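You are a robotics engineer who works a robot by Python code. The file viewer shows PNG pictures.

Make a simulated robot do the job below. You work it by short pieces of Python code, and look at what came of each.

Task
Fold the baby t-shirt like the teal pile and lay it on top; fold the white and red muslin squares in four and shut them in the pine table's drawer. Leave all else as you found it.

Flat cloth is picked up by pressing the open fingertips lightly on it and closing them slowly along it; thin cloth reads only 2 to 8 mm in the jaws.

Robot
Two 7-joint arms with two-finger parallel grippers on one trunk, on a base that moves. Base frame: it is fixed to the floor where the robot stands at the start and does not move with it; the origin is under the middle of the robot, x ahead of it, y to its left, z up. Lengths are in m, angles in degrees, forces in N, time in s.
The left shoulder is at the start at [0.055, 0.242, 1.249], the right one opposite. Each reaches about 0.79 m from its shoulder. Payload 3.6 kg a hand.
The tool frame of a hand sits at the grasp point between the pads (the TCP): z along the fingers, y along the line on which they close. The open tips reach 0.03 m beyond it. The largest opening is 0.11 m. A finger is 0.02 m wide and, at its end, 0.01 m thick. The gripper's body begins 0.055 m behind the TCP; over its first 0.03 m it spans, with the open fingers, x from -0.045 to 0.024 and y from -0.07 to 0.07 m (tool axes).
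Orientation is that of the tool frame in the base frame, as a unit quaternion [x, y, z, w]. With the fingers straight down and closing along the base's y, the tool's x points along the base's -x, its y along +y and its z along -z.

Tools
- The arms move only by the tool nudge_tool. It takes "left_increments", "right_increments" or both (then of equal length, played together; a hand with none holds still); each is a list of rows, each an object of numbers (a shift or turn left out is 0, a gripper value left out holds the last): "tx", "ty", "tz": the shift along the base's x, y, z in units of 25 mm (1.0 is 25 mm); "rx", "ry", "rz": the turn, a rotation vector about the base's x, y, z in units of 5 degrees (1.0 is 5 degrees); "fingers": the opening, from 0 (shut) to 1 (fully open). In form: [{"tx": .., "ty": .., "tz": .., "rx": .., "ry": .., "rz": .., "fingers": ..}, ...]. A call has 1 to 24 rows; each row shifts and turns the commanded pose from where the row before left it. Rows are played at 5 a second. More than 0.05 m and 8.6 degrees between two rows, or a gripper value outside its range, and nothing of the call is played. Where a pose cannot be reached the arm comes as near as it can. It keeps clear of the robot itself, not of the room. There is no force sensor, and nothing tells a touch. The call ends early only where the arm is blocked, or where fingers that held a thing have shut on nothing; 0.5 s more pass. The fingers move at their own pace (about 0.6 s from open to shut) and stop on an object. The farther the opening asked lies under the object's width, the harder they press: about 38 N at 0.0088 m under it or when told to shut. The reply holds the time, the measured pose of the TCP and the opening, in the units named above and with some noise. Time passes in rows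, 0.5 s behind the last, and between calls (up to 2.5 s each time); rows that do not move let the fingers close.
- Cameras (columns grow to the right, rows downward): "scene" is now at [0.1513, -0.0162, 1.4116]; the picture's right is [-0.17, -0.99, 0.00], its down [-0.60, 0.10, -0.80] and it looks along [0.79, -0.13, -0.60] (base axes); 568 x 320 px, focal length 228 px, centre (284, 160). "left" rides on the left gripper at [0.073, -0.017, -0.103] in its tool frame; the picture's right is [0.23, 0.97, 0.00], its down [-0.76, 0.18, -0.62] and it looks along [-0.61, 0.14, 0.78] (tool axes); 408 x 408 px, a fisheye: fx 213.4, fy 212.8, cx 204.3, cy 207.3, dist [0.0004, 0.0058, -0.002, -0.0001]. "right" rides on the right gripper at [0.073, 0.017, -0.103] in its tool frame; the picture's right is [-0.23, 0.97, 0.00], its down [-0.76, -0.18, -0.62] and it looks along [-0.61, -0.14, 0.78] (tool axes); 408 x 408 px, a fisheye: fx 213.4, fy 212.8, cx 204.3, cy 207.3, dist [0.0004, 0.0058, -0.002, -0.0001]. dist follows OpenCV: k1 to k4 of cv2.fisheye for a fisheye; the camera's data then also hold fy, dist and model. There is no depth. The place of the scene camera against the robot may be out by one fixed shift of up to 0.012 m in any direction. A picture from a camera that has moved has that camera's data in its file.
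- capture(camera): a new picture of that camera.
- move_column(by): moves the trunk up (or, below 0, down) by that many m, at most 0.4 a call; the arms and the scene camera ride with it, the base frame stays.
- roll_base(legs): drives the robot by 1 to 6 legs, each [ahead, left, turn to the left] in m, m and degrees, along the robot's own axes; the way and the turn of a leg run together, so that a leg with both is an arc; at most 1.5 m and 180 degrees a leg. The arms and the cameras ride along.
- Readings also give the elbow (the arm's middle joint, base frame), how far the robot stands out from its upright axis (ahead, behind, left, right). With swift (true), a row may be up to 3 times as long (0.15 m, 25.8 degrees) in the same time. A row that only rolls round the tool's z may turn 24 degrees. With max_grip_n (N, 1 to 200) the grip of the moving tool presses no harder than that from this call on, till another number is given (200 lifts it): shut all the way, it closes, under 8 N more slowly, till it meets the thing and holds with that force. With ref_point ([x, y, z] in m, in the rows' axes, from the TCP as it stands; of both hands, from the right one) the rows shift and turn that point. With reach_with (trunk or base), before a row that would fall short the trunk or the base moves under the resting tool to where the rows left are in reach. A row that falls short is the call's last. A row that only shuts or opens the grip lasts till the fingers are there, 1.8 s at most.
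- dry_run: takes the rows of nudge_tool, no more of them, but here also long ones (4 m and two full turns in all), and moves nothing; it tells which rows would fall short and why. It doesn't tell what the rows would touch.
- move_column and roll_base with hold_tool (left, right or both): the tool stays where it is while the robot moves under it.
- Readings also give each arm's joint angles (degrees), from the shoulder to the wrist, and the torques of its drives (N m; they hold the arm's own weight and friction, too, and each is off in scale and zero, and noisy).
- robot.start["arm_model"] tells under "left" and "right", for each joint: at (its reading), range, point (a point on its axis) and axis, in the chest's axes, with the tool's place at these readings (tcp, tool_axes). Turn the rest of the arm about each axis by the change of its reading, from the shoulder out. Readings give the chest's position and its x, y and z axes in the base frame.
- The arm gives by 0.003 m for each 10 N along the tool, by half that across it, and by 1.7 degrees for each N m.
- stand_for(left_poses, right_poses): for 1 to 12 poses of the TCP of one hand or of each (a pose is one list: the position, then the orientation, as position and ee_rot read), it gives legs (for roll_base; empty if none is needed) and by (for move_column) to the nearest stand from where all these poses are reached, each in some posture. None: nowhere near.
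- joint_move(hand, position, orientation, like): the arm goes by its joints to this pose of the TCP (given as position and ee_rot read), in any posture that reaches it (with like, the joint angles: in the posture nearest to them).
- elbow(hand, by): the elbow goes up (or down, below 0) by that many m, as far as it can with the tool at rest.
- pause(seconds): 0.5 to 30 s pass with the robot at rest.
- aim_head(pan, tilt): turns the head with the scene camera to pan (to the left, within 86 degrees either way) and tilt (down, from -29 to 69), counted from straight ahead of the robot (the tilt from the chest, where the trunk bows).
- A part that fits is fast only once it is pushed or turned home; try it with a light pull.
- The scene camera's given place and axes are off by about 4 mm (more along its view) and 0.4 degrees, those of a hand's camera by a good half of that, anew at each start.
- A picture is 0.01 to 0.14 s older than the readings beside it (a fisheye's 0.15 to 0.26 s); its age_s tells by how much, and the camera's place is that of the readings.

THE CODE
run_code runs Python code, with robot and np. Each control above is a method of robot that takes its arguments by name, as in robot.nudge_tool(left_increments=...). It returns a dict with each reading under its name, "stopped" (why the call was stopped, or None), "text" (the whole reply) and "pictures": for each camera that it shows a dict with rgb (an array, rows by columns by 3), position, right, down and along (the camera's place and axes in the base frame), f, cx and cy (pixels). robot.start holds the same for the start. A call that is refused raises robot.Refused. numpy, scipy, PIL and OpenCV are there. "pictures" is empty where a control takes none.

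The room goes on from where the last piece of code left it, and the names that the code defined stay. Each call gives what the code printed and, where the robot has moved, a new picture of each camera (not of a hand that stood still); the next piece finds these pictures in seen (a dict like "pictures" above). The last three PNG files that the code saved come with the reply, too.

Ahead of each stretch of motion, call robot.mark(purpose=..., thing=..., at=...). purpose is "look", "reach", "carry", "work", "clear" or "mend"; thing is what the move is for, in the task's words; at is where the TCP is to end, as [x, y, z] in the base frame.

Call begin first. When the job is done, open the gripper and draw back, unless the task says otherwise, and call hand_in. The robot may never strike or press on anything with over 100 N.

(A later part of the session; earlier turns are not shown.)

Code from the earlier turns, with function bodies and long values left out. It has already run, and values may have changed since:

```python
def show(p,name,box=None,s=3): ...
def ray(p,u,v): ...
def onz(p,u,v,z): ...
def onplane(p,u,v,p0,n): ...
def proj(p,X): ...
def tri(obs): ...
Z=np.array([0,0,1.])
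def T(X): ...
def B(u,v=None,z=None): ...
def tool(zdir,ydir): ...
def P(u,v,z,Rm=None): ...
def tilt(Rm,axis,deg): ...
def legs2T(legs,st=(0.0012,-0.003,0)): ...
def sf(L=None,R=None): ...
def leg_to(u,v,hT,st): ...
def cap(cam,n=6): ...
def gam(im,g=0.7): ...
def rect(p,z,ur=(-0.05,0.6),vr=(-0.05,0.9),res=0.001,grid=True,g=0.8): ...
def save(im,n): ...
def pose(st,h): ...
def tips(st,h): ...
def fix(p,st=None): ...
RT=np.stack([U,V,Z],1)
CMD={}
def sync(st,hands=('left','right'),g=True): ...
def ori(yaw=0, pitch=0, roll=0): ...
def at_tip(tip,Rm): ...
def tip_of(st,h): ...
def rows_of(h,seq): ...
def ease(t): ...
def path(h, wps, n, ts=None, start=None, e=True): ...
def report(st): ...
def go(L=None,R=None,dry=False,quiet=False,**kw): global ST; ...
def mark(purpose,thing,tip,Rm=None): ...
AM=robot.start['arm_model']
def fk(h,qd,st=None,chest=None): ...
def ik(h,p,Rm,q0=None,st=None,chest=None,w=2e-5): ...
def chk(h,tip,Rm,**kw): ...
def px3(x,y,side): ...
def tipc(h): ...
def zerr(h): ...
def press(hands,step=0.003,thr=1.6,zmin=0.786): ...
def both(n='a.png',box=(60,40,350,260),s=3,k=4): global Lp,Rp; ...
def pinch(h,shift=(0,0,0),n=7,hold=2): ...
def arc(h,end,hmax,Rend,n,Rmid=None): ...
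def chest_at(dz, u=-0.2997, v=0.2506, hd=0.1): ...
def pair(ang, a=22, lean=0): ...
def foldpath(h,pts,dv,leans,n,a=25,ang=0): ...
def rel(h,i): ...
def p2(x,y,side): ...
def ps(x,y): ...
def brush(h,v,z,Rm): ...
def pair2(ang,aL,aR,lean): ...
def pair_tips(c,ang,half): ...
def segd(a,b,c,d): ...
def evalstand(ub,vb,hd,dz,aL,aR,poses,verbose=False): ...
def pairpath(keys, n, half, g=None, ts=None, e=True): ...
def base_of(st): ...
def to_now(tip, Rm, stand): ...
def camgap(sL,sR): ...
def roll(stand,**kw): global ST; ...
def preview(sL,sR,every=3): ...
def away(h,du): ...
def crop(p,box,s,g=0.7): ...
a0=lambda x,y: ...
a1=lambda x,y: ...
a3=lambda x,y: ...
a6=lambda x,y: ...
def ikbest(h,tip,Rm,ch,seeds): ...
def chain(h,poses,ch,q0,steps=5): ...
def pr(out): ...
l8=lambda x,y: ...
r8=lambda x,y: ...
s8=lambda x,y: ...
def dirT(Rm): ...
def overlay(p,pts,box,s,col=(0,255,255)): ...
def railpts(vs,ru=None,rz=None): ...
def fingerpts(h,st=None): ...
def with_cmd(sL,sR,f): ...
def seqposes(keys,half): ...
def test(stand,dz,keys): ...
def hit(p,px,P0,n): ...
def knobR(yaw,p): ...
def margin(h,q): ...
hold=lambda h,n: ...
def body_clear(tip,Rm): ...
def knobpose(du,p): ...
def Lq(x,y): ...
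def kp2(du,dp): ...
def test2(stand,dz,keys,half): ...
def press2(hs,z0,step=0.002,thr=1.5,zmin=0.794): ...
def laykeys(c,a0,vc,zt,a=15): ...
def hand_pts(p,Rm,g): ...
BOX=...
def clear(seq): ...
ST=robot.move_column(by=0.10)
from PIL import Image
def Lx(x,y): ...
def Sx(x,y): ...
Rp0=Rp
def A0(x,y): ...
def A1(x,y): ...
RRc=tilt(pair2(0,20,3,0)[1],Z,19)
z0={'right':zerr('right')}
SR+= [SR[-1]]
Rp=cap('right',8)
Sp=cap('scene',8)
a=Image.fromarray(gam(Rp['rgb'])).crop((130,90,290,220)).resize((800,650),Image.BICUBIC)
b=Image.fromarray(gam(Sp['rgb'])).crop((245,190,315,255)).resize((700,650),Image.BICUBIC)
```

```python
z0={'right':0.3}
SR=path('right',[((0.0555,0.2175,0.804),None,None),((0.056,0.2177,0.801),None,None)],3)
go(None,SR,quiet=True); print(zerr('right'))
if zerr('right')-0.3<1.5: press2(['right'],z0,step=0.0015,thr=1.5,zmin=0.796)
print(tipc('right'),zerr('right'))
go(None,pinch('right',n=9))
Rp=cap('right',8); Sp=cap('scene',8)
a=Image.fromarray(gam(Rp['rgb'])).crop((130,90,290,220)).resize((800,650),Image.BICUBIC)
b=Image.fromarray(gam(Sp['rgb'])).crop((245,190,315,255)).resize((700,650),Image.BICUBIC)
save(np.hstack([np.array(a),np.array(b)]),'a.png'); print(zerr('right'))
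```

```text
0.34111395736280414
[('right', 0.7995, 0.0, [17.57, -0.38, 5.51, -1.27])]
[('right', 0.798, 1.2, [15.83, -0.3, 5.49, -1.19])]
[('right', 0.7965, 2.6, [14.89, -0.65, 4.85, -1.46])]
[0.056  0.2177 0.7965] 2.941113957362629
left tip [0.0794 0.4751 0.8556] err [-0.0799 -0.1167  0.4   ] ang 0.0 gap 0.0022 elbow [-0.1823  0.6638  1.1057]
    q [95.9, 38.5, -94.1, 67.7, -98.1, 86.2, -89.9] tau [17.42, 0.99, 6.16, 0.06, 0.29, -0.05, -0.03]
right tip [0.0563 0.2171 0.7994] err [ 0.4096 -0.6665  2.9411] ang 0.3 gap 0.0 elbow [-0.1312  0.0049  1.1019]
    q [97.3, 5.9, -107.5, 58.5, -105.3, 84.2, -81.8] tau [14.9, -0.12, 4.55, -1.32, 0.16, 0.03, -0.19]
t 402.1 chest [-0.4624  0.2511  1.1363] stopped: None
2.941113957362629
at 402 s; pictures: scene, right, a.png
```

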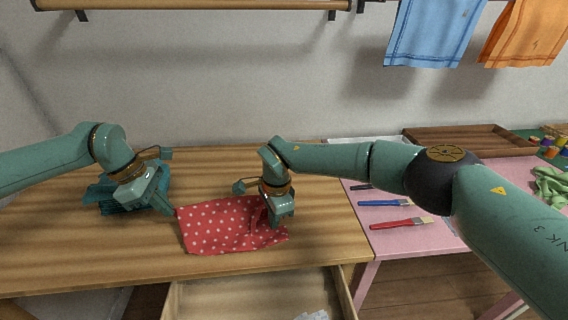

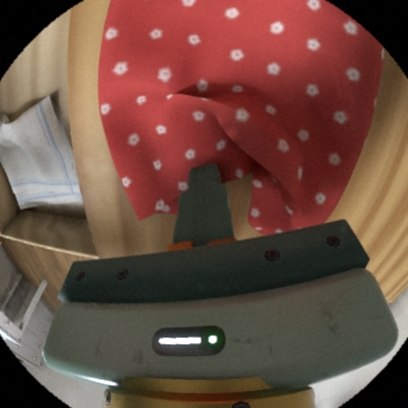

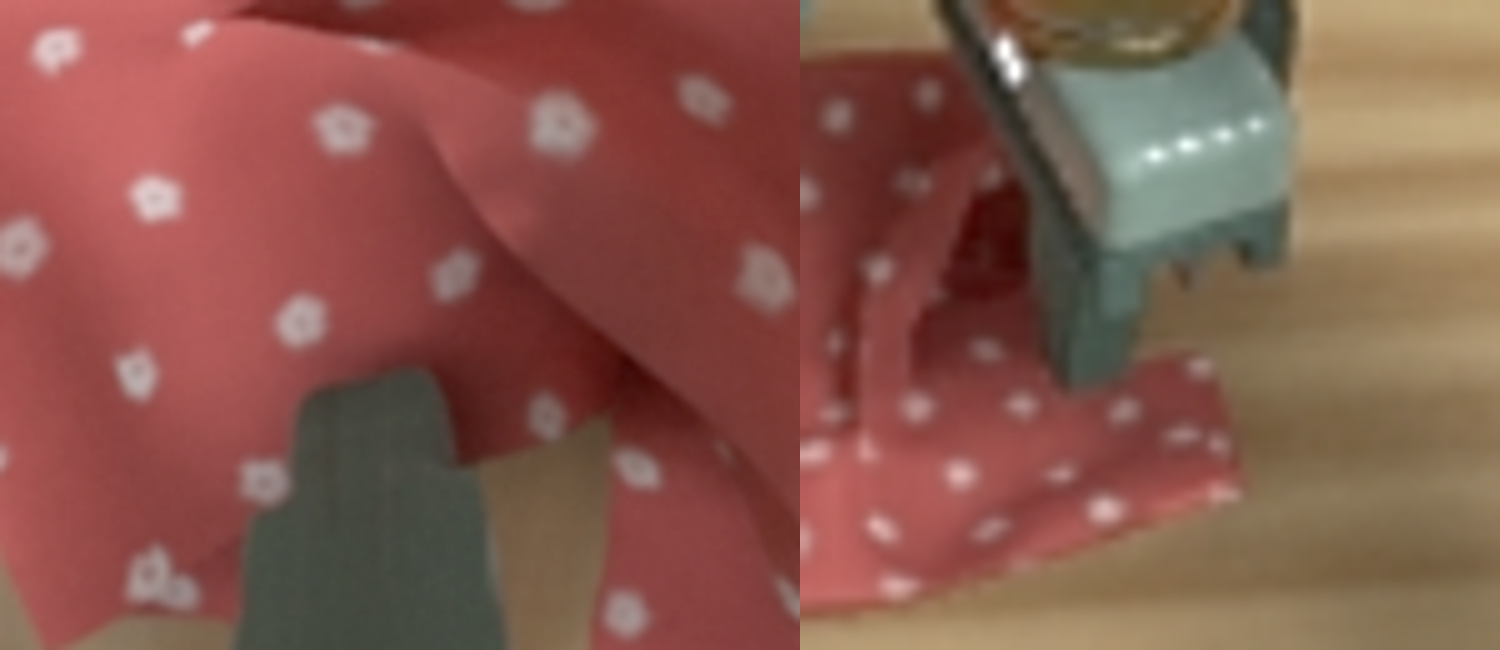

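```python
e=np.array([np.cos(np.radians(19)),np.sin(np.radians(19)),0]); nn=np.array([-e[1],e[0],0])
t0=tipc('right'); 
SR=path('right',[(np.r_[t0[:2],0.808],None,0.05),(np.r_[(t0+0.012*e+0.001*nn)[:2],0.808],None,0.2),(np.r_[(t0+0.0165*e+0.002*nn)[:2],0.8045],None,0.31)],7,ts=[0.3,0.65,1]); SR+=[SR[-1]]
mark('mend','red muslin square',tip_of(SR[-1][0],SR[-1][1]) if False else t0+0.0165*e,RRc)
go(None,SR)
Rp=cap('right',8); Sp=cap('scene',8)
a=Image.fromarray(gam(Rp['rgb'])).crop((130,90,290,220)).resize((800,650),Image.BICUBIC)
b=Image.fromarray(gam(Sp['rgb'])).crop((245,190,315,255)).resize((700,650),Image.BICUBIC)
save(np.hstack([np.array(a),np.array(b)]),'a.png'); print(zerr('right'))
```

```text
left tip [0.0798 0.4752 0.8554] err [ 0.215  -0.0615  0.2   ] ang 0.1 gap 0.0022 elbow [-0.1823  0.6638  1.1057]
    q [95.9, 38.5, -94.1, 67.7, -98.1, 86.2, -89.9] tau [17.19, 1.07, 6.37, -0.26, 0.31, -0.1, 0.0]
right tip [0.0712 0.224  0.805 ] err [ 0.3158 -0.8763  0.5411] ang 0.2 gap 0.0346 elbow [-0.132   0.0253  1.1019]
    q [97.3, 2.3, -107.5, 51.2, -104.1, 85.9, -86.3] tau [17.75, 0.1, 5.36, -1.31, 0.16, 0.11, -0.14]
t 404.2 chest [-0.4619  0.2512  1.1364] stopped: None
0.5411139573627821
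at 404 s; pictures: scene, right, a.png
```

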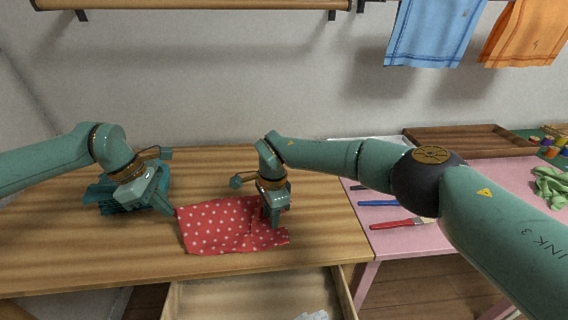

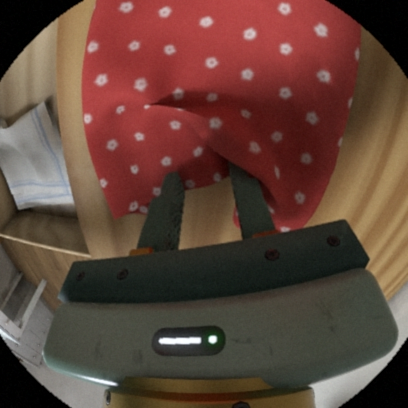

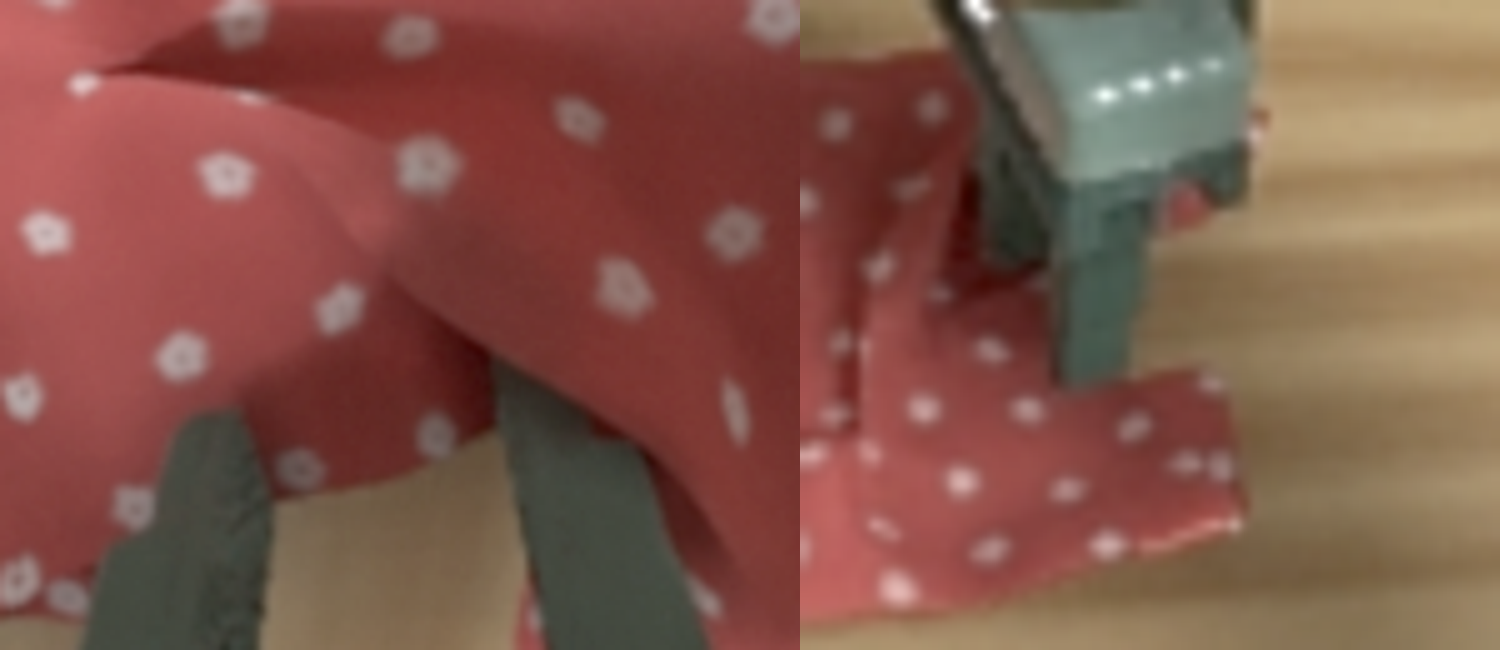

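```python
RRd=tilt(RRc,nn,1.2)   # far finger a little lower
print('far finger dz',(RRd@np.array([0,0.025,0]))[2],(RRd@np.array([0,-0.025,0]))[2], RT.T@RRd[:,1])
```

```text
far finger dz -0.000514626120002101 0.000514626120002101 [ 0.9453  0.3255 -0.0206]
at 404 s; pictures: none, as the robot has not moved
```

```python
t0=tipc('right')
SR=path('right',[(np.r_[t0[:2],0.804],RRd,0.43)],2); SR+=[SR[-1]]
SR+=path('right',[(np.r_[t0[:2],0.796],RRd,0.43)],3,start=SR[-1]); SR+=[SR[-1]]
SR+=path('right',[(np.r_[t0[:2],0.796],RRd,0.22)],6,start=SR[-1],e=False)
go(None,SR)
Rp=cap('right',8); Sp=cap('scene',8)
a=Image.fromarray(gam(Rp['rgb'])).crop((130,90,290,220)).resize((800,650),Image.BICUBIC)
b=Image.fromarray(gam(Sp['rgb'])).crop((245,190,315,255)).resize((700,650),Image.BICUBIC)
save(np.hstack([np.array(a),np.array(b)]),'a.png'); print(zerr('right'))
```

```text
left tip [0.0792 0.4752 0.8557] err [-0.3133  0.0431  0.5   ] ang 0.0 gap 0.0022 elbow [-0.1823  0.6638  1.1057]
    q [95.9, 38.5, -94.1, 67.7, -98.1, 86.2, -89.9] tau [16.92, 1.15, 5.81, 0.38, 0.31, -0.03, -0.01]
right tip [0.0721 0.2246 0.8   ] err [ 0.9561 -0.4556  4.0416] ang 0.5 gap 0.024 elbow [-0.1322  0.0323  1.0981]
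    q [96.5, 0.9, -107.8, 48.1, -103.6, 86.5, -88.3] tau [13.13, 0.11, 3.0, -1.2, 0.22, 0.4, -0.25]
t 408.2 chest [-0.4627  0.2513  1.1367] stopped: None
4.041635886329664
at 408 s; pictures: scene, right, a.png
```

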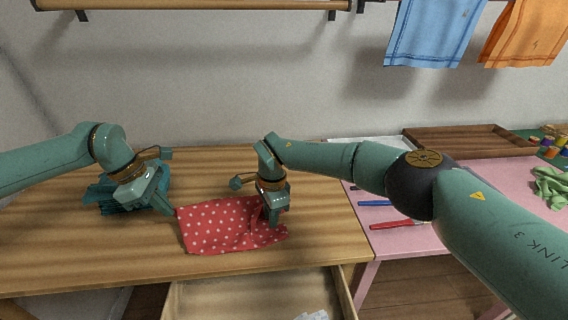

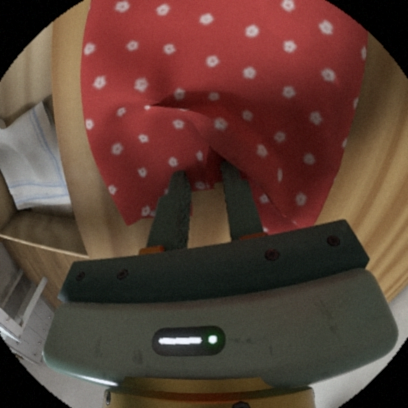

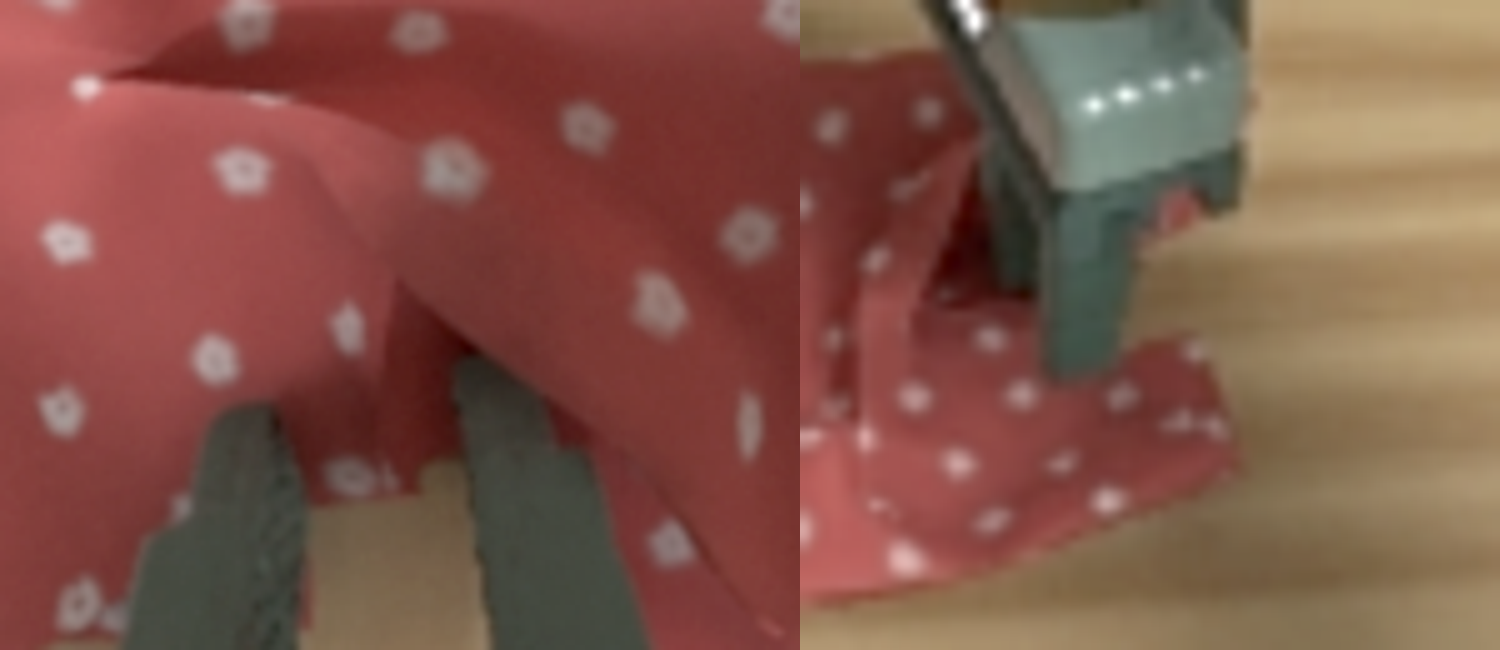

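```python
SR=path('right',[(tipc('right')+[0,0,0.001],None,0.0)],6,e=False); SR+=[SR[-1]]*2
go(None,SR)
Rp=cap('right',8); Sp=cap('scene',8)
a=Image.fromarray(gam(Rp['rgb'])).crop((130,90,290,220)).resize((800,650),Image.BICUBIC)
b=Image.fromarray(gam(Sp['rgb'])).crop((245,190,315,255)).resize((700,650),Image.BICUBIC)
save(np.hstack([np.array(a),np.array(b)]),'a.png'); print(zerr('right'))
```

```text
left tip [0.0794 0.4752 0.8556] err [-0.0983 -0.0184  0.4   ] ang 0.0 gap 0.0022 elbow [-0.1823  0.6638  1.1057]
    q [95.9, 38.5, -94.1, 67.7, -98.1, 86.2, -89.9] tau [17.21, 0.92, 6.16, -0.28, 0.34, -0.07, 0.0]
right tip [0.0717 0.2249 0.7999] err [ 0.7043 -0.1975  2.9416] ang 0.3 gap 0.0019 elbow [-0.1322  0.0323  1.0981]
    q [96.5, 0.9, -107.9, 48.1, -103.5, 86.6, -88.4] tau [14.13, -0.45, 3.59, -0.73, 0.31, 0.27, -0.14]
t 411.2 chest [-0.4624  0.2511  1.1366] stopped: None
2.9416358863296743
at 411 s; pictures: scene, right, a.png
```

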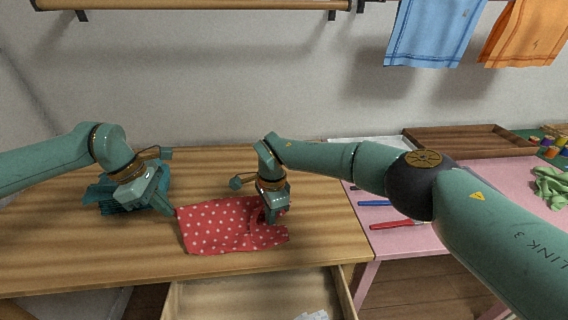

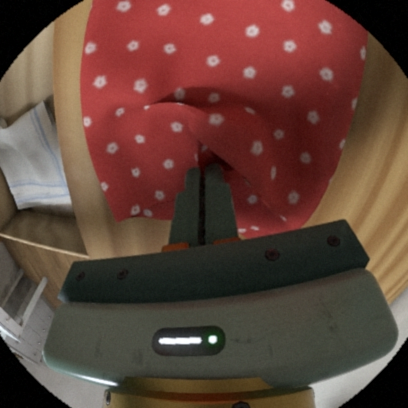

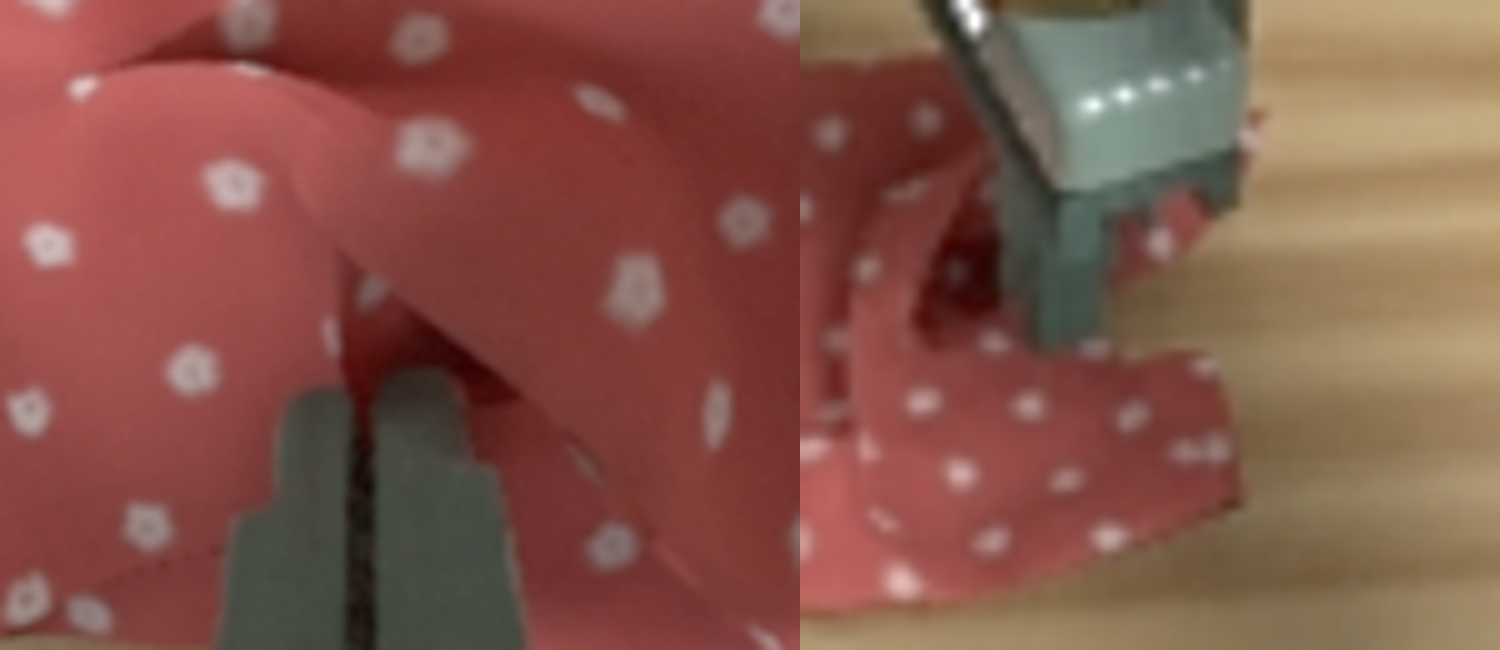

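```python
sync(ST,g=False); 
RL,RR=pair2(0,18,8,0)
SL=path('left',[((0.078,0.46,0.93),None,None),((0.07,0.425,1.015),RL,None)],14)
SR=path('right',[((0.072,0.215,0.86),tilt(RRc,Z,-5),None),((0.07,0.165,0.96),RR,None),((0.07,0.14,1.015),RR,None)],14)
print([round(float(np.linalg.norm((a[0]+RT.T@a[1][:,2]*0.03)-(b[0]+RT.T@b[1][:,2]*0.03))),3) for a,b in zip(SL,SR)], camgap(SL,SR), CMD['left'][2],CMD['right'][2])
go(SL,SR,dry=True)
mark('mend','red muslin square',(0.07,0.14,1.015),RR)
go(SL,SR)
Sp=cap('scene',8); both('a.png',box=(60,0,350,260),s=2)
a=Image.fromarray(gam(Sp['rgb'])).crop((160,110,360,250)).resize((1200,840),Image.BICUBIC); a.save('s.png')
```

```text
[0.256, 0.255, 0.255, 0.256, 0.257, 0.261, 0.266, 0.272, 0.277, 0.28, 0.282, 0.284, 0.285, 0.285] [0.17 0.17 0.17 0.17 0.17 0.18 0.18 0.19 0.2  0.2  0.2  0.2  0.2  0.2 ] 0.0 0.0
dry: every row is in reach | max step [(16, np.float64(0.3)), (23, np.float64(2.9))]
left tip [0.0705 0.4245 1.0147] err [ 0.3751 -0.3197 -0.3317] ang 0.5 gap 0.0022 elbow [-0.1755  0.6447  1.1892]
    q [113.5, 34.4, -93.6, 71.8, -99.0, 102.4, -83.9] tau [16.92, -0.51, 6.29, -1.07, 0.26, -0.12, 0.0]
right tip [0.07   0.1388 1.0133] err [ 0.1005 -1.0295 -1.708 ] ang 0.4 gap 0.0019 elbow [-0.1543 -0.0736  1.22  ]
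    q [119.4, 20.6, -103.3, 67.3, -98.3, 102.8, -77.3] tau [16.96, 0.1, 6.79, -2.64, 0.18, 0.21, -0.2]
t 414.4 chest [-0.4621  0.2509  1.1366] stopped: None
at 415 s; pictures: scene, right, left, a.png, s.png
```

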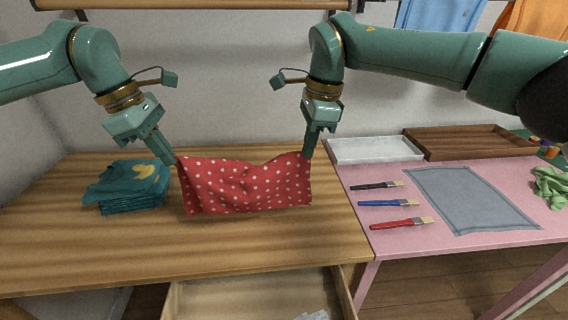

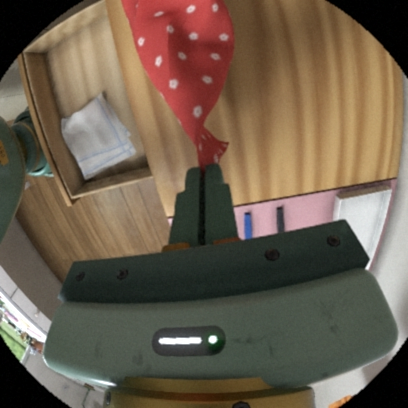

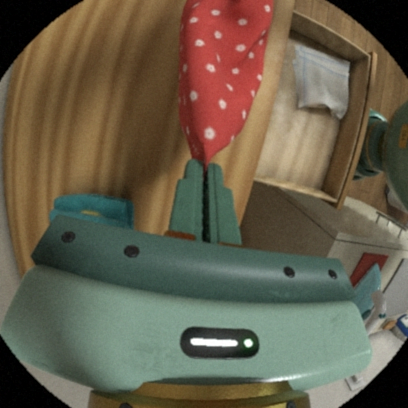

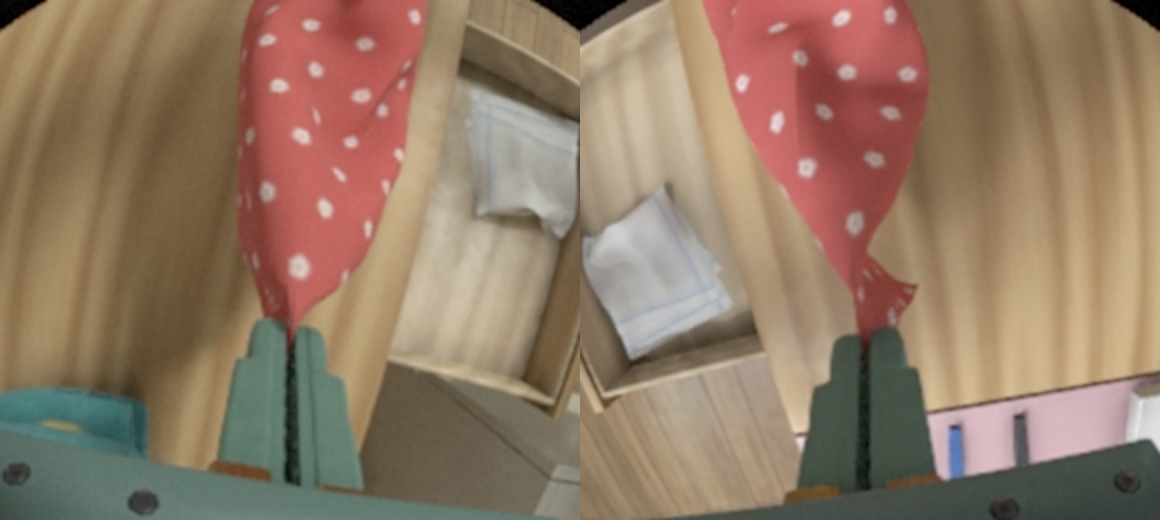

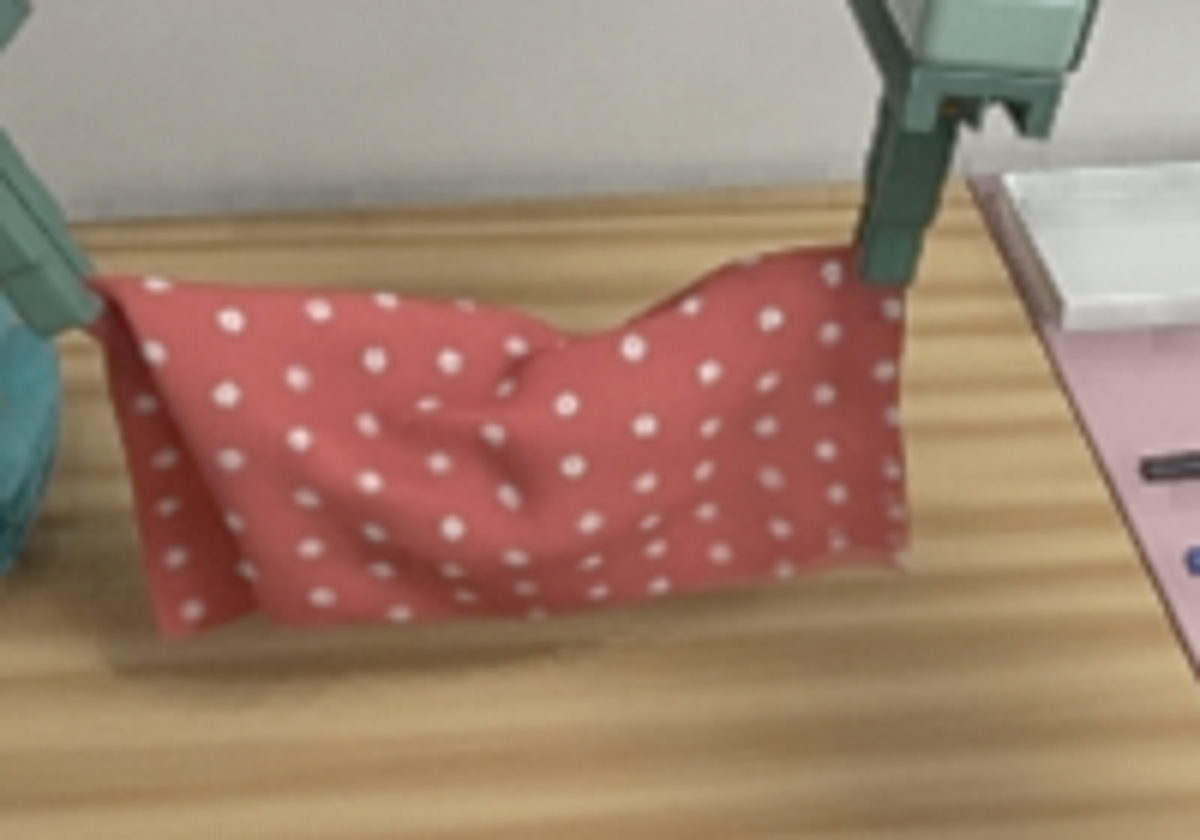

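```python
SL=path('left',[(tipc('left')+[0,0.008,0.005],None,None)],4)
SR=path('right',[(tipc('right')+[0,-0.008,0.005],None,None)],4)
go(SL,SR)
Sp=cap('scene',10); both('a.png',box=(130,0,300,190),s=4,k=6)
a=Image.fromarray(gam(Sp['rgb'])).crop((160,130,330,230)).resize((1360,800),Image.BICUBIC); a.save('s.png')
```

```text
left tip [0.0703 0.4331 1.0196] err [ 0.1876  0.2928 -0.4317] ang 0.5 gap 0.0022 elbow [-0.1782  0.6481  1.191 ]
    q [114.1, 35.1, -93.8, 71.5, -98.9, 103.3, -85.2] tau [17.26, -0.14, 6.3, -0.98, 0.27, 0.02, -0.04]
right tip [0.0699 0.1312 1.0173] err [ 0.0057 -0.6774 -2.708 ] ang 0.4 gap 0.0019 elbow [-0.1562 -0.0791  1.2231]
    q [120.0, 21.6, -103.5, 67.6, -98.3, 103.4, -78.2] tau [17.14, 0.41, 6.48, -2.39, 0.2, 0.11, -0.2]
t 416.5 chest [-0.4619  0.251   1.1363] stopped: None
at 417 s; pictures: scene, right, left, a.png, s.png
```

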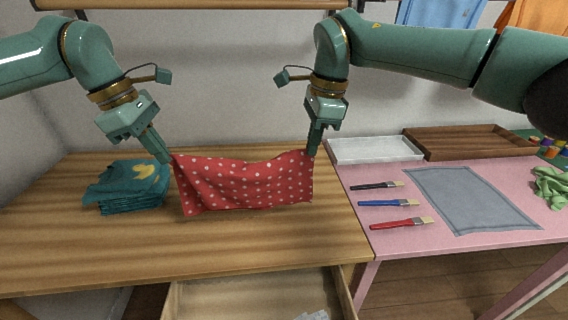

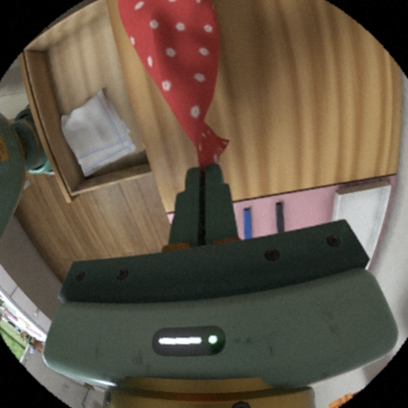

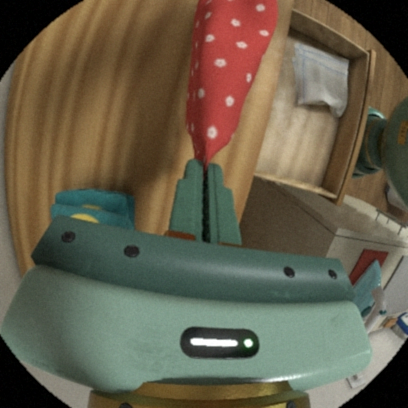

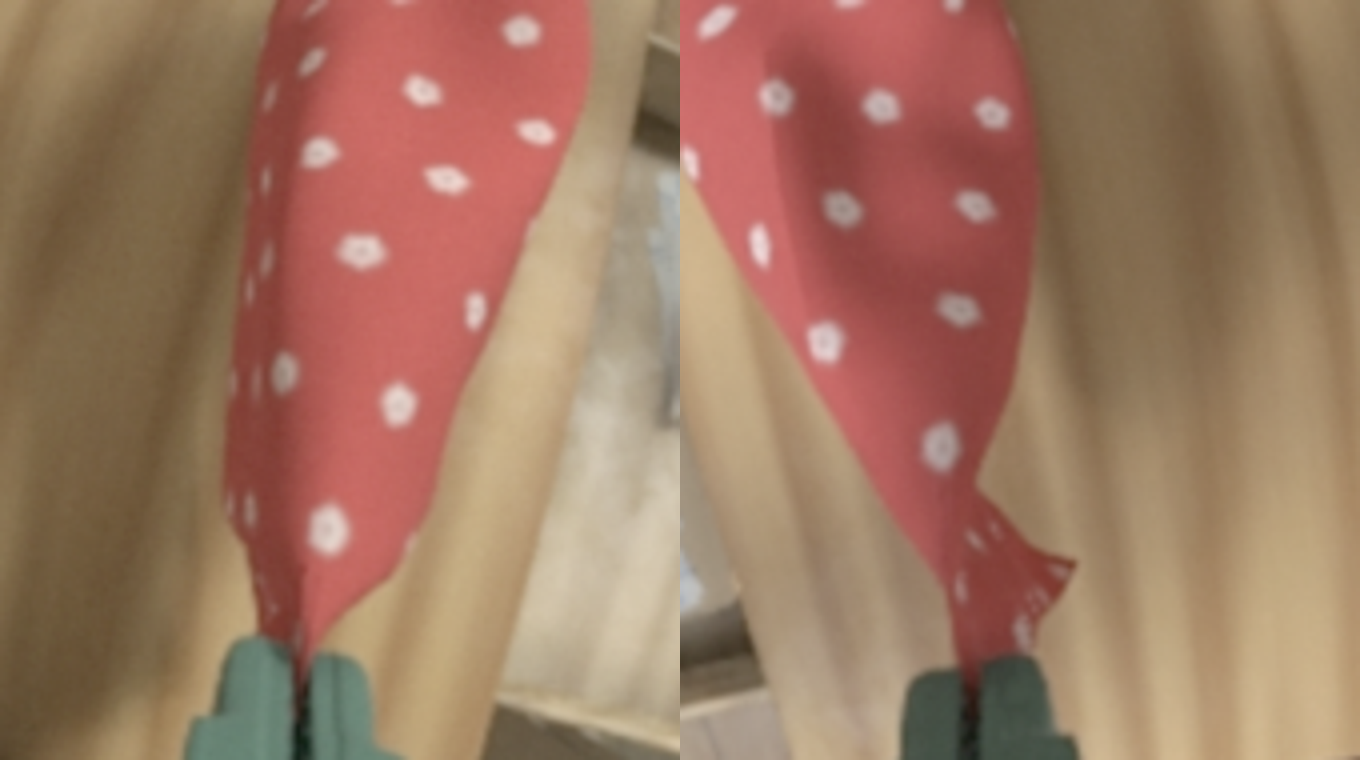

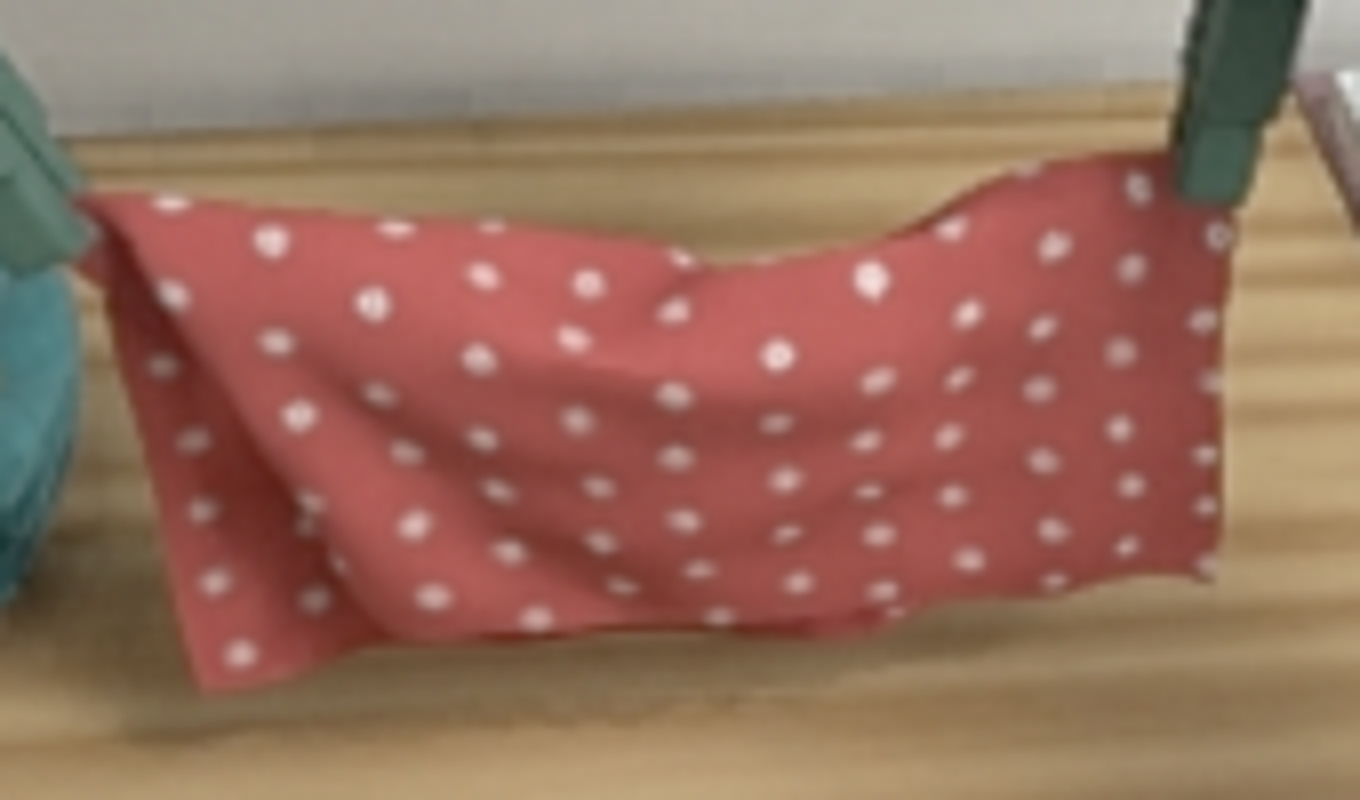

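```python
for h in ('left','right'):
    m=robot.start['arm_model'][h]; print(h,[j['range'] for j in m['joints']] if 'joints' in m else m.keys())
qLn=np.array(ST['left_joint angles']) if 'left_joint angles' in ST else None
print([k for k in ST.keys()])
print(BOX)
```

```text
left dict_keys(['at', 'range', 'point', 'axis', 'slides', 'tcp', 'tool_axes'])
right dict_keys(['at', 'range', 'point', 'axis', 'slides', 'tcp', 'tool_axes'])
['stopped', 'text', 'time_s', 'left_position', 'left_ee_rot', 'left_finger_gap', 'left_joint angles', 'left_joint torques', 'left_elbow', 'right_position', 'right_ee_rot', 'right_finger_gap', 'right_joint angles', 'right_joint torques', 'right_elbow', "left joints allow a turn about the tool's z of", "right joints allow a turn about the tool's z of", 'trunk travel left (down, up)', 'robot x, y, heading', 'stands out', 'chest position', 'chest axes', 'head pan, tilt', 'pictures']
{'top': ((-0.046, -0.02, 0.775), (0.5, 1.0, 0.8)), 'frontpanel': ((-0.308, 0.04, 0.672), (-0.29, 0.48, 0.771)), 'frontwall': ((-0.29, 0.06, 0.68), (-0.283, 0.46, 0.756)), 'rwall': ((-0.29, 0.06, 0.68), (0.1, 0.068, 0.756)), 'lwall': ((-0.29, 0.452, 0.68), (0.1, 0.46, 0.756)), 'floor': ((-0.29, 0.06, 0.67), (0.1, 0.46, 0.688))}
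at 417 s; pictures: none, as the robot has not moved
```

```python
print(AM['left']['range'],AM['right']['range'], ST['stands out'], ST['trunk travel left (down, up)'])
qLn=np.array(ST['left_joint angles']); qRn=np.array(ST['right_joint angles'])
now=((0.07,0.282,1.02),0,18,8,0)
for ang,aL,aR in [(90,10,-20),(-90,-20,10)]:
  for ln in (20,-20):
    s=np.sign(ln)*np.sign(ang)   # fingers point to +v if s>0; drag toward -v
    v0,v1=(0.40,0.20) if s>0 else (0.18,0.38)
    keys=[now,((0.10,0.29,1.02),ang/2,(18+aL)/2,(8+aR)/2,0),((0.125,v0,0.98),ang,aL,aR,0),((0.125,(v0+v1)/2,0.87),ang,aL,aR,ln/2),((0.125,v1,0.81),ang,aL,aR,ln)]
    print('ang',ang,'lean',ln)
    test2((-0.51,0.25,0),-0.22,keys,0.156)
```

```text
[[-66.0, 170.0], [-23.0, 147.0], [-147.0, 147.0], [2.0, 144.0], [-164.0, 164.0], [-164.0, 164.0], [-172.0, 172.0]] [[-66.0, 170.0], [-23.0, 147.0], [-147.0, 147.0], [2.0, 144.0], [-164.0, 164.0], [-164.0, 164.0], [-172.0, 172.0]] [0.66, 0.31, 0.46, 0.4] [-0.248, 0.515]
ang 90 lean 20
== stand (-0.51, 0.25, 0) -0.22
  L e  0 [131  39 -93  77 -99 117 -86] [-0.16  0.66  1.14] [0.07 0.51 1.23] | R e  0 [ 137   24 -101   73  -97  116  -80] [-0.14 -0.1   1.17] [0.07 0.1  1.24]
  L e  0 [ 132   43  -84  107 -107  114  -16] [-0.17  0.68  1.14] [-0.05  0.44  1.23] | R e 36 [ 128  -12 -113   11 -106  120 -154] [-0.11  0.1   1.13] [0.15 0.18 1.23]
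  L e  0 [ 130   40  -85  114 -116  121   34] [-0.16  0.67  1.13] [-0.07  0.4   1.2 ] | R e 99 [ 119  -20  -90   23 -119   79 -158] [-0.12  0.14  1.09] [0.11 0.32 1.15]
  L e  0 [ 120   17  -94  108 -127  118   50] [-0.09  0.55  1.1 ] [-0.07  0.26  1.08] | R e 75 [ 111  -18 -104   12  -97   74 -169] [-0.11  0.13  1.04] [0.16 0.24 1.06]
  L e  0 [ 115  -10 -102   83 -129  120   48] [-0.09  0.41  1.07] [-0.07  0.13  1.01] | R e 25 [ 106    1 -102   29  -90   66 -169] [-0.08  0.03  1.02] [0.19 0.13 1.  ]
ang 90 lean -20
== stand (-0.51, 0.25, 0) -0.22
  L e  0 [131  39 -93  77 -99 117 -86] [-0.16  0.66  1.14] [0.07 0.51 1.23] | R e  0 [ 137   24 -101   73  -97  116  -80] [-0.14 -0.1   1.17] [0.07 0.1  1.24]
  L e  0 [ 132   43  -84  107 -107  114  -16] [-0.17  0.68  1.14] [-0.05  0.44  1.23] | R e 36 [ 128  -12 -113   11 -106  120 -154] [-0.11  0.1   1.13] [0.15 0.18 1.23]
  L e  0 [ 129    0  -84   86 -118  119   46] [-0.11  0.46  1.15] [-0.07  0.18  1.2 ] | R e 38 [ 128   -4 -120   31  -90   83 -169] [-0.1   0.05  1.13] [0.16 0.17 1.17]
  L e  0 [ 110   27  -83  115 -126  104   57] [-0.1   0.6   1.05] [-0.07  0.32  1.08] | R e 53 [ 111  -20 -103   15 -119   83 -169] [-0.11  0.14  1.05] [0.14 0.28 1.06]
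  L e  0 [  95   52  -80  126 -124   87   50] [-0.18  0.72  0.99] [-0.07  0.45  1.01] | R e112 [ 102  -20  -90   29 -146   81 -156] [-0.11  0.14  1.01] [0.1  0.34 1.  ]
ang -90 lean 20
== stand (-0.51, 0.25, 0) -0.22
  L e  0 [131  39 -93  77 -99 117 -86] [-0.16  0.66  1.14] [0.07 0.51 1.23] | R e  0 [ 137   24 -101   73  -97  116  -80] [-0.14 -0.1   1.17] [0.07 0.1  1.24]
  L e 30 [ 128   -3 -110   11 -111  126 -166] [-0.1   0.44  1.13] [0.17 0.4  1.23] | R e  0 [ 137   26  -91   97 -100  111   -9] [-0.14 -0.11  1.18] [-0.03  0.16  1.24]
  L e 66 [ 122  -20 -107   14 -102   83 -169] [-0.12  0.36  1.1 ] [0.13 0.22 1.16] | R e  0 [ 134   25  -91  107 -109  112   45] [-0.13 -0.1   1.17] [-0.07  0.18  1.2 ]
  L e 46 [ 114   -6 -111   24  -90   74 -169] [-0.09  0.43  1.06] [0.18 0.32 1.07] | R e  0 [ 125    0  -99   94 -116  109   55] [-0.1   0.03  1.12] [-0.07  0.32  1.08]
  L e 14 [ 107   15 -102   41  -90   64 -169] [-0.08  0.54  1.03] [0.19 0.45 1.  ] | R e 19 [ 104  -20  -90   69 -152  134   35] [-0.11  0.14  1.02] [-0.07  0.43  1.02]
ang -90 lean -20
== stand (-0.51, 0.25, 0) -0.22
  L e  0 [131  39 -93  77 -99 117 -86] [-0.16  0.66  1.14] [0.07 0.51 1.23] | R e  0 [ 137   24 -101   73  -97  116  -80] [-0.14 -0.1   1.17] [0.07 0.1  1.24]
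  L e 30 [ 128   -3 -110   11 -111  126 -166] [-0.1   0.44  1.13] [0.17 0.4  1.23] | R e  0 [ 137   26  -91   97 -100  111   -9] [-0.14 -0.11  1.18] [-0.03  0.16  1.24]
  L e 36 [ 131    8 -122   42  -90   80 -169] [-0.1   0.51  1.14] [0.16 0.4  1.17] | R e  0 [ 135  -16  -91   65 -107  112   44] [-0.14  0.12  1.17] [-0.07  0.4   1.2 ]
  L e 31 [ 117  -13 -130   23  -90   79 -169] [-0.1   0.4   1.07] [0.17 0.28 1.06] | R e  0 [ 117   11  -91  104 -118   95   66] [-0.09 -0.03  1.09] [-0.07  0.26  1.08]
  L e 72 [ 103  -20  -90   21 -146   85 -165] [-0.11  0.36  1.01] [0.13 0.19 1.  ] | R e  0 [ 105   37  -92  121 -123   80   65] [-0.13 -0.16  1.02] [-0.07  0.13  1.01]
at 417 s; pictures: none, as the robot has not moved
```

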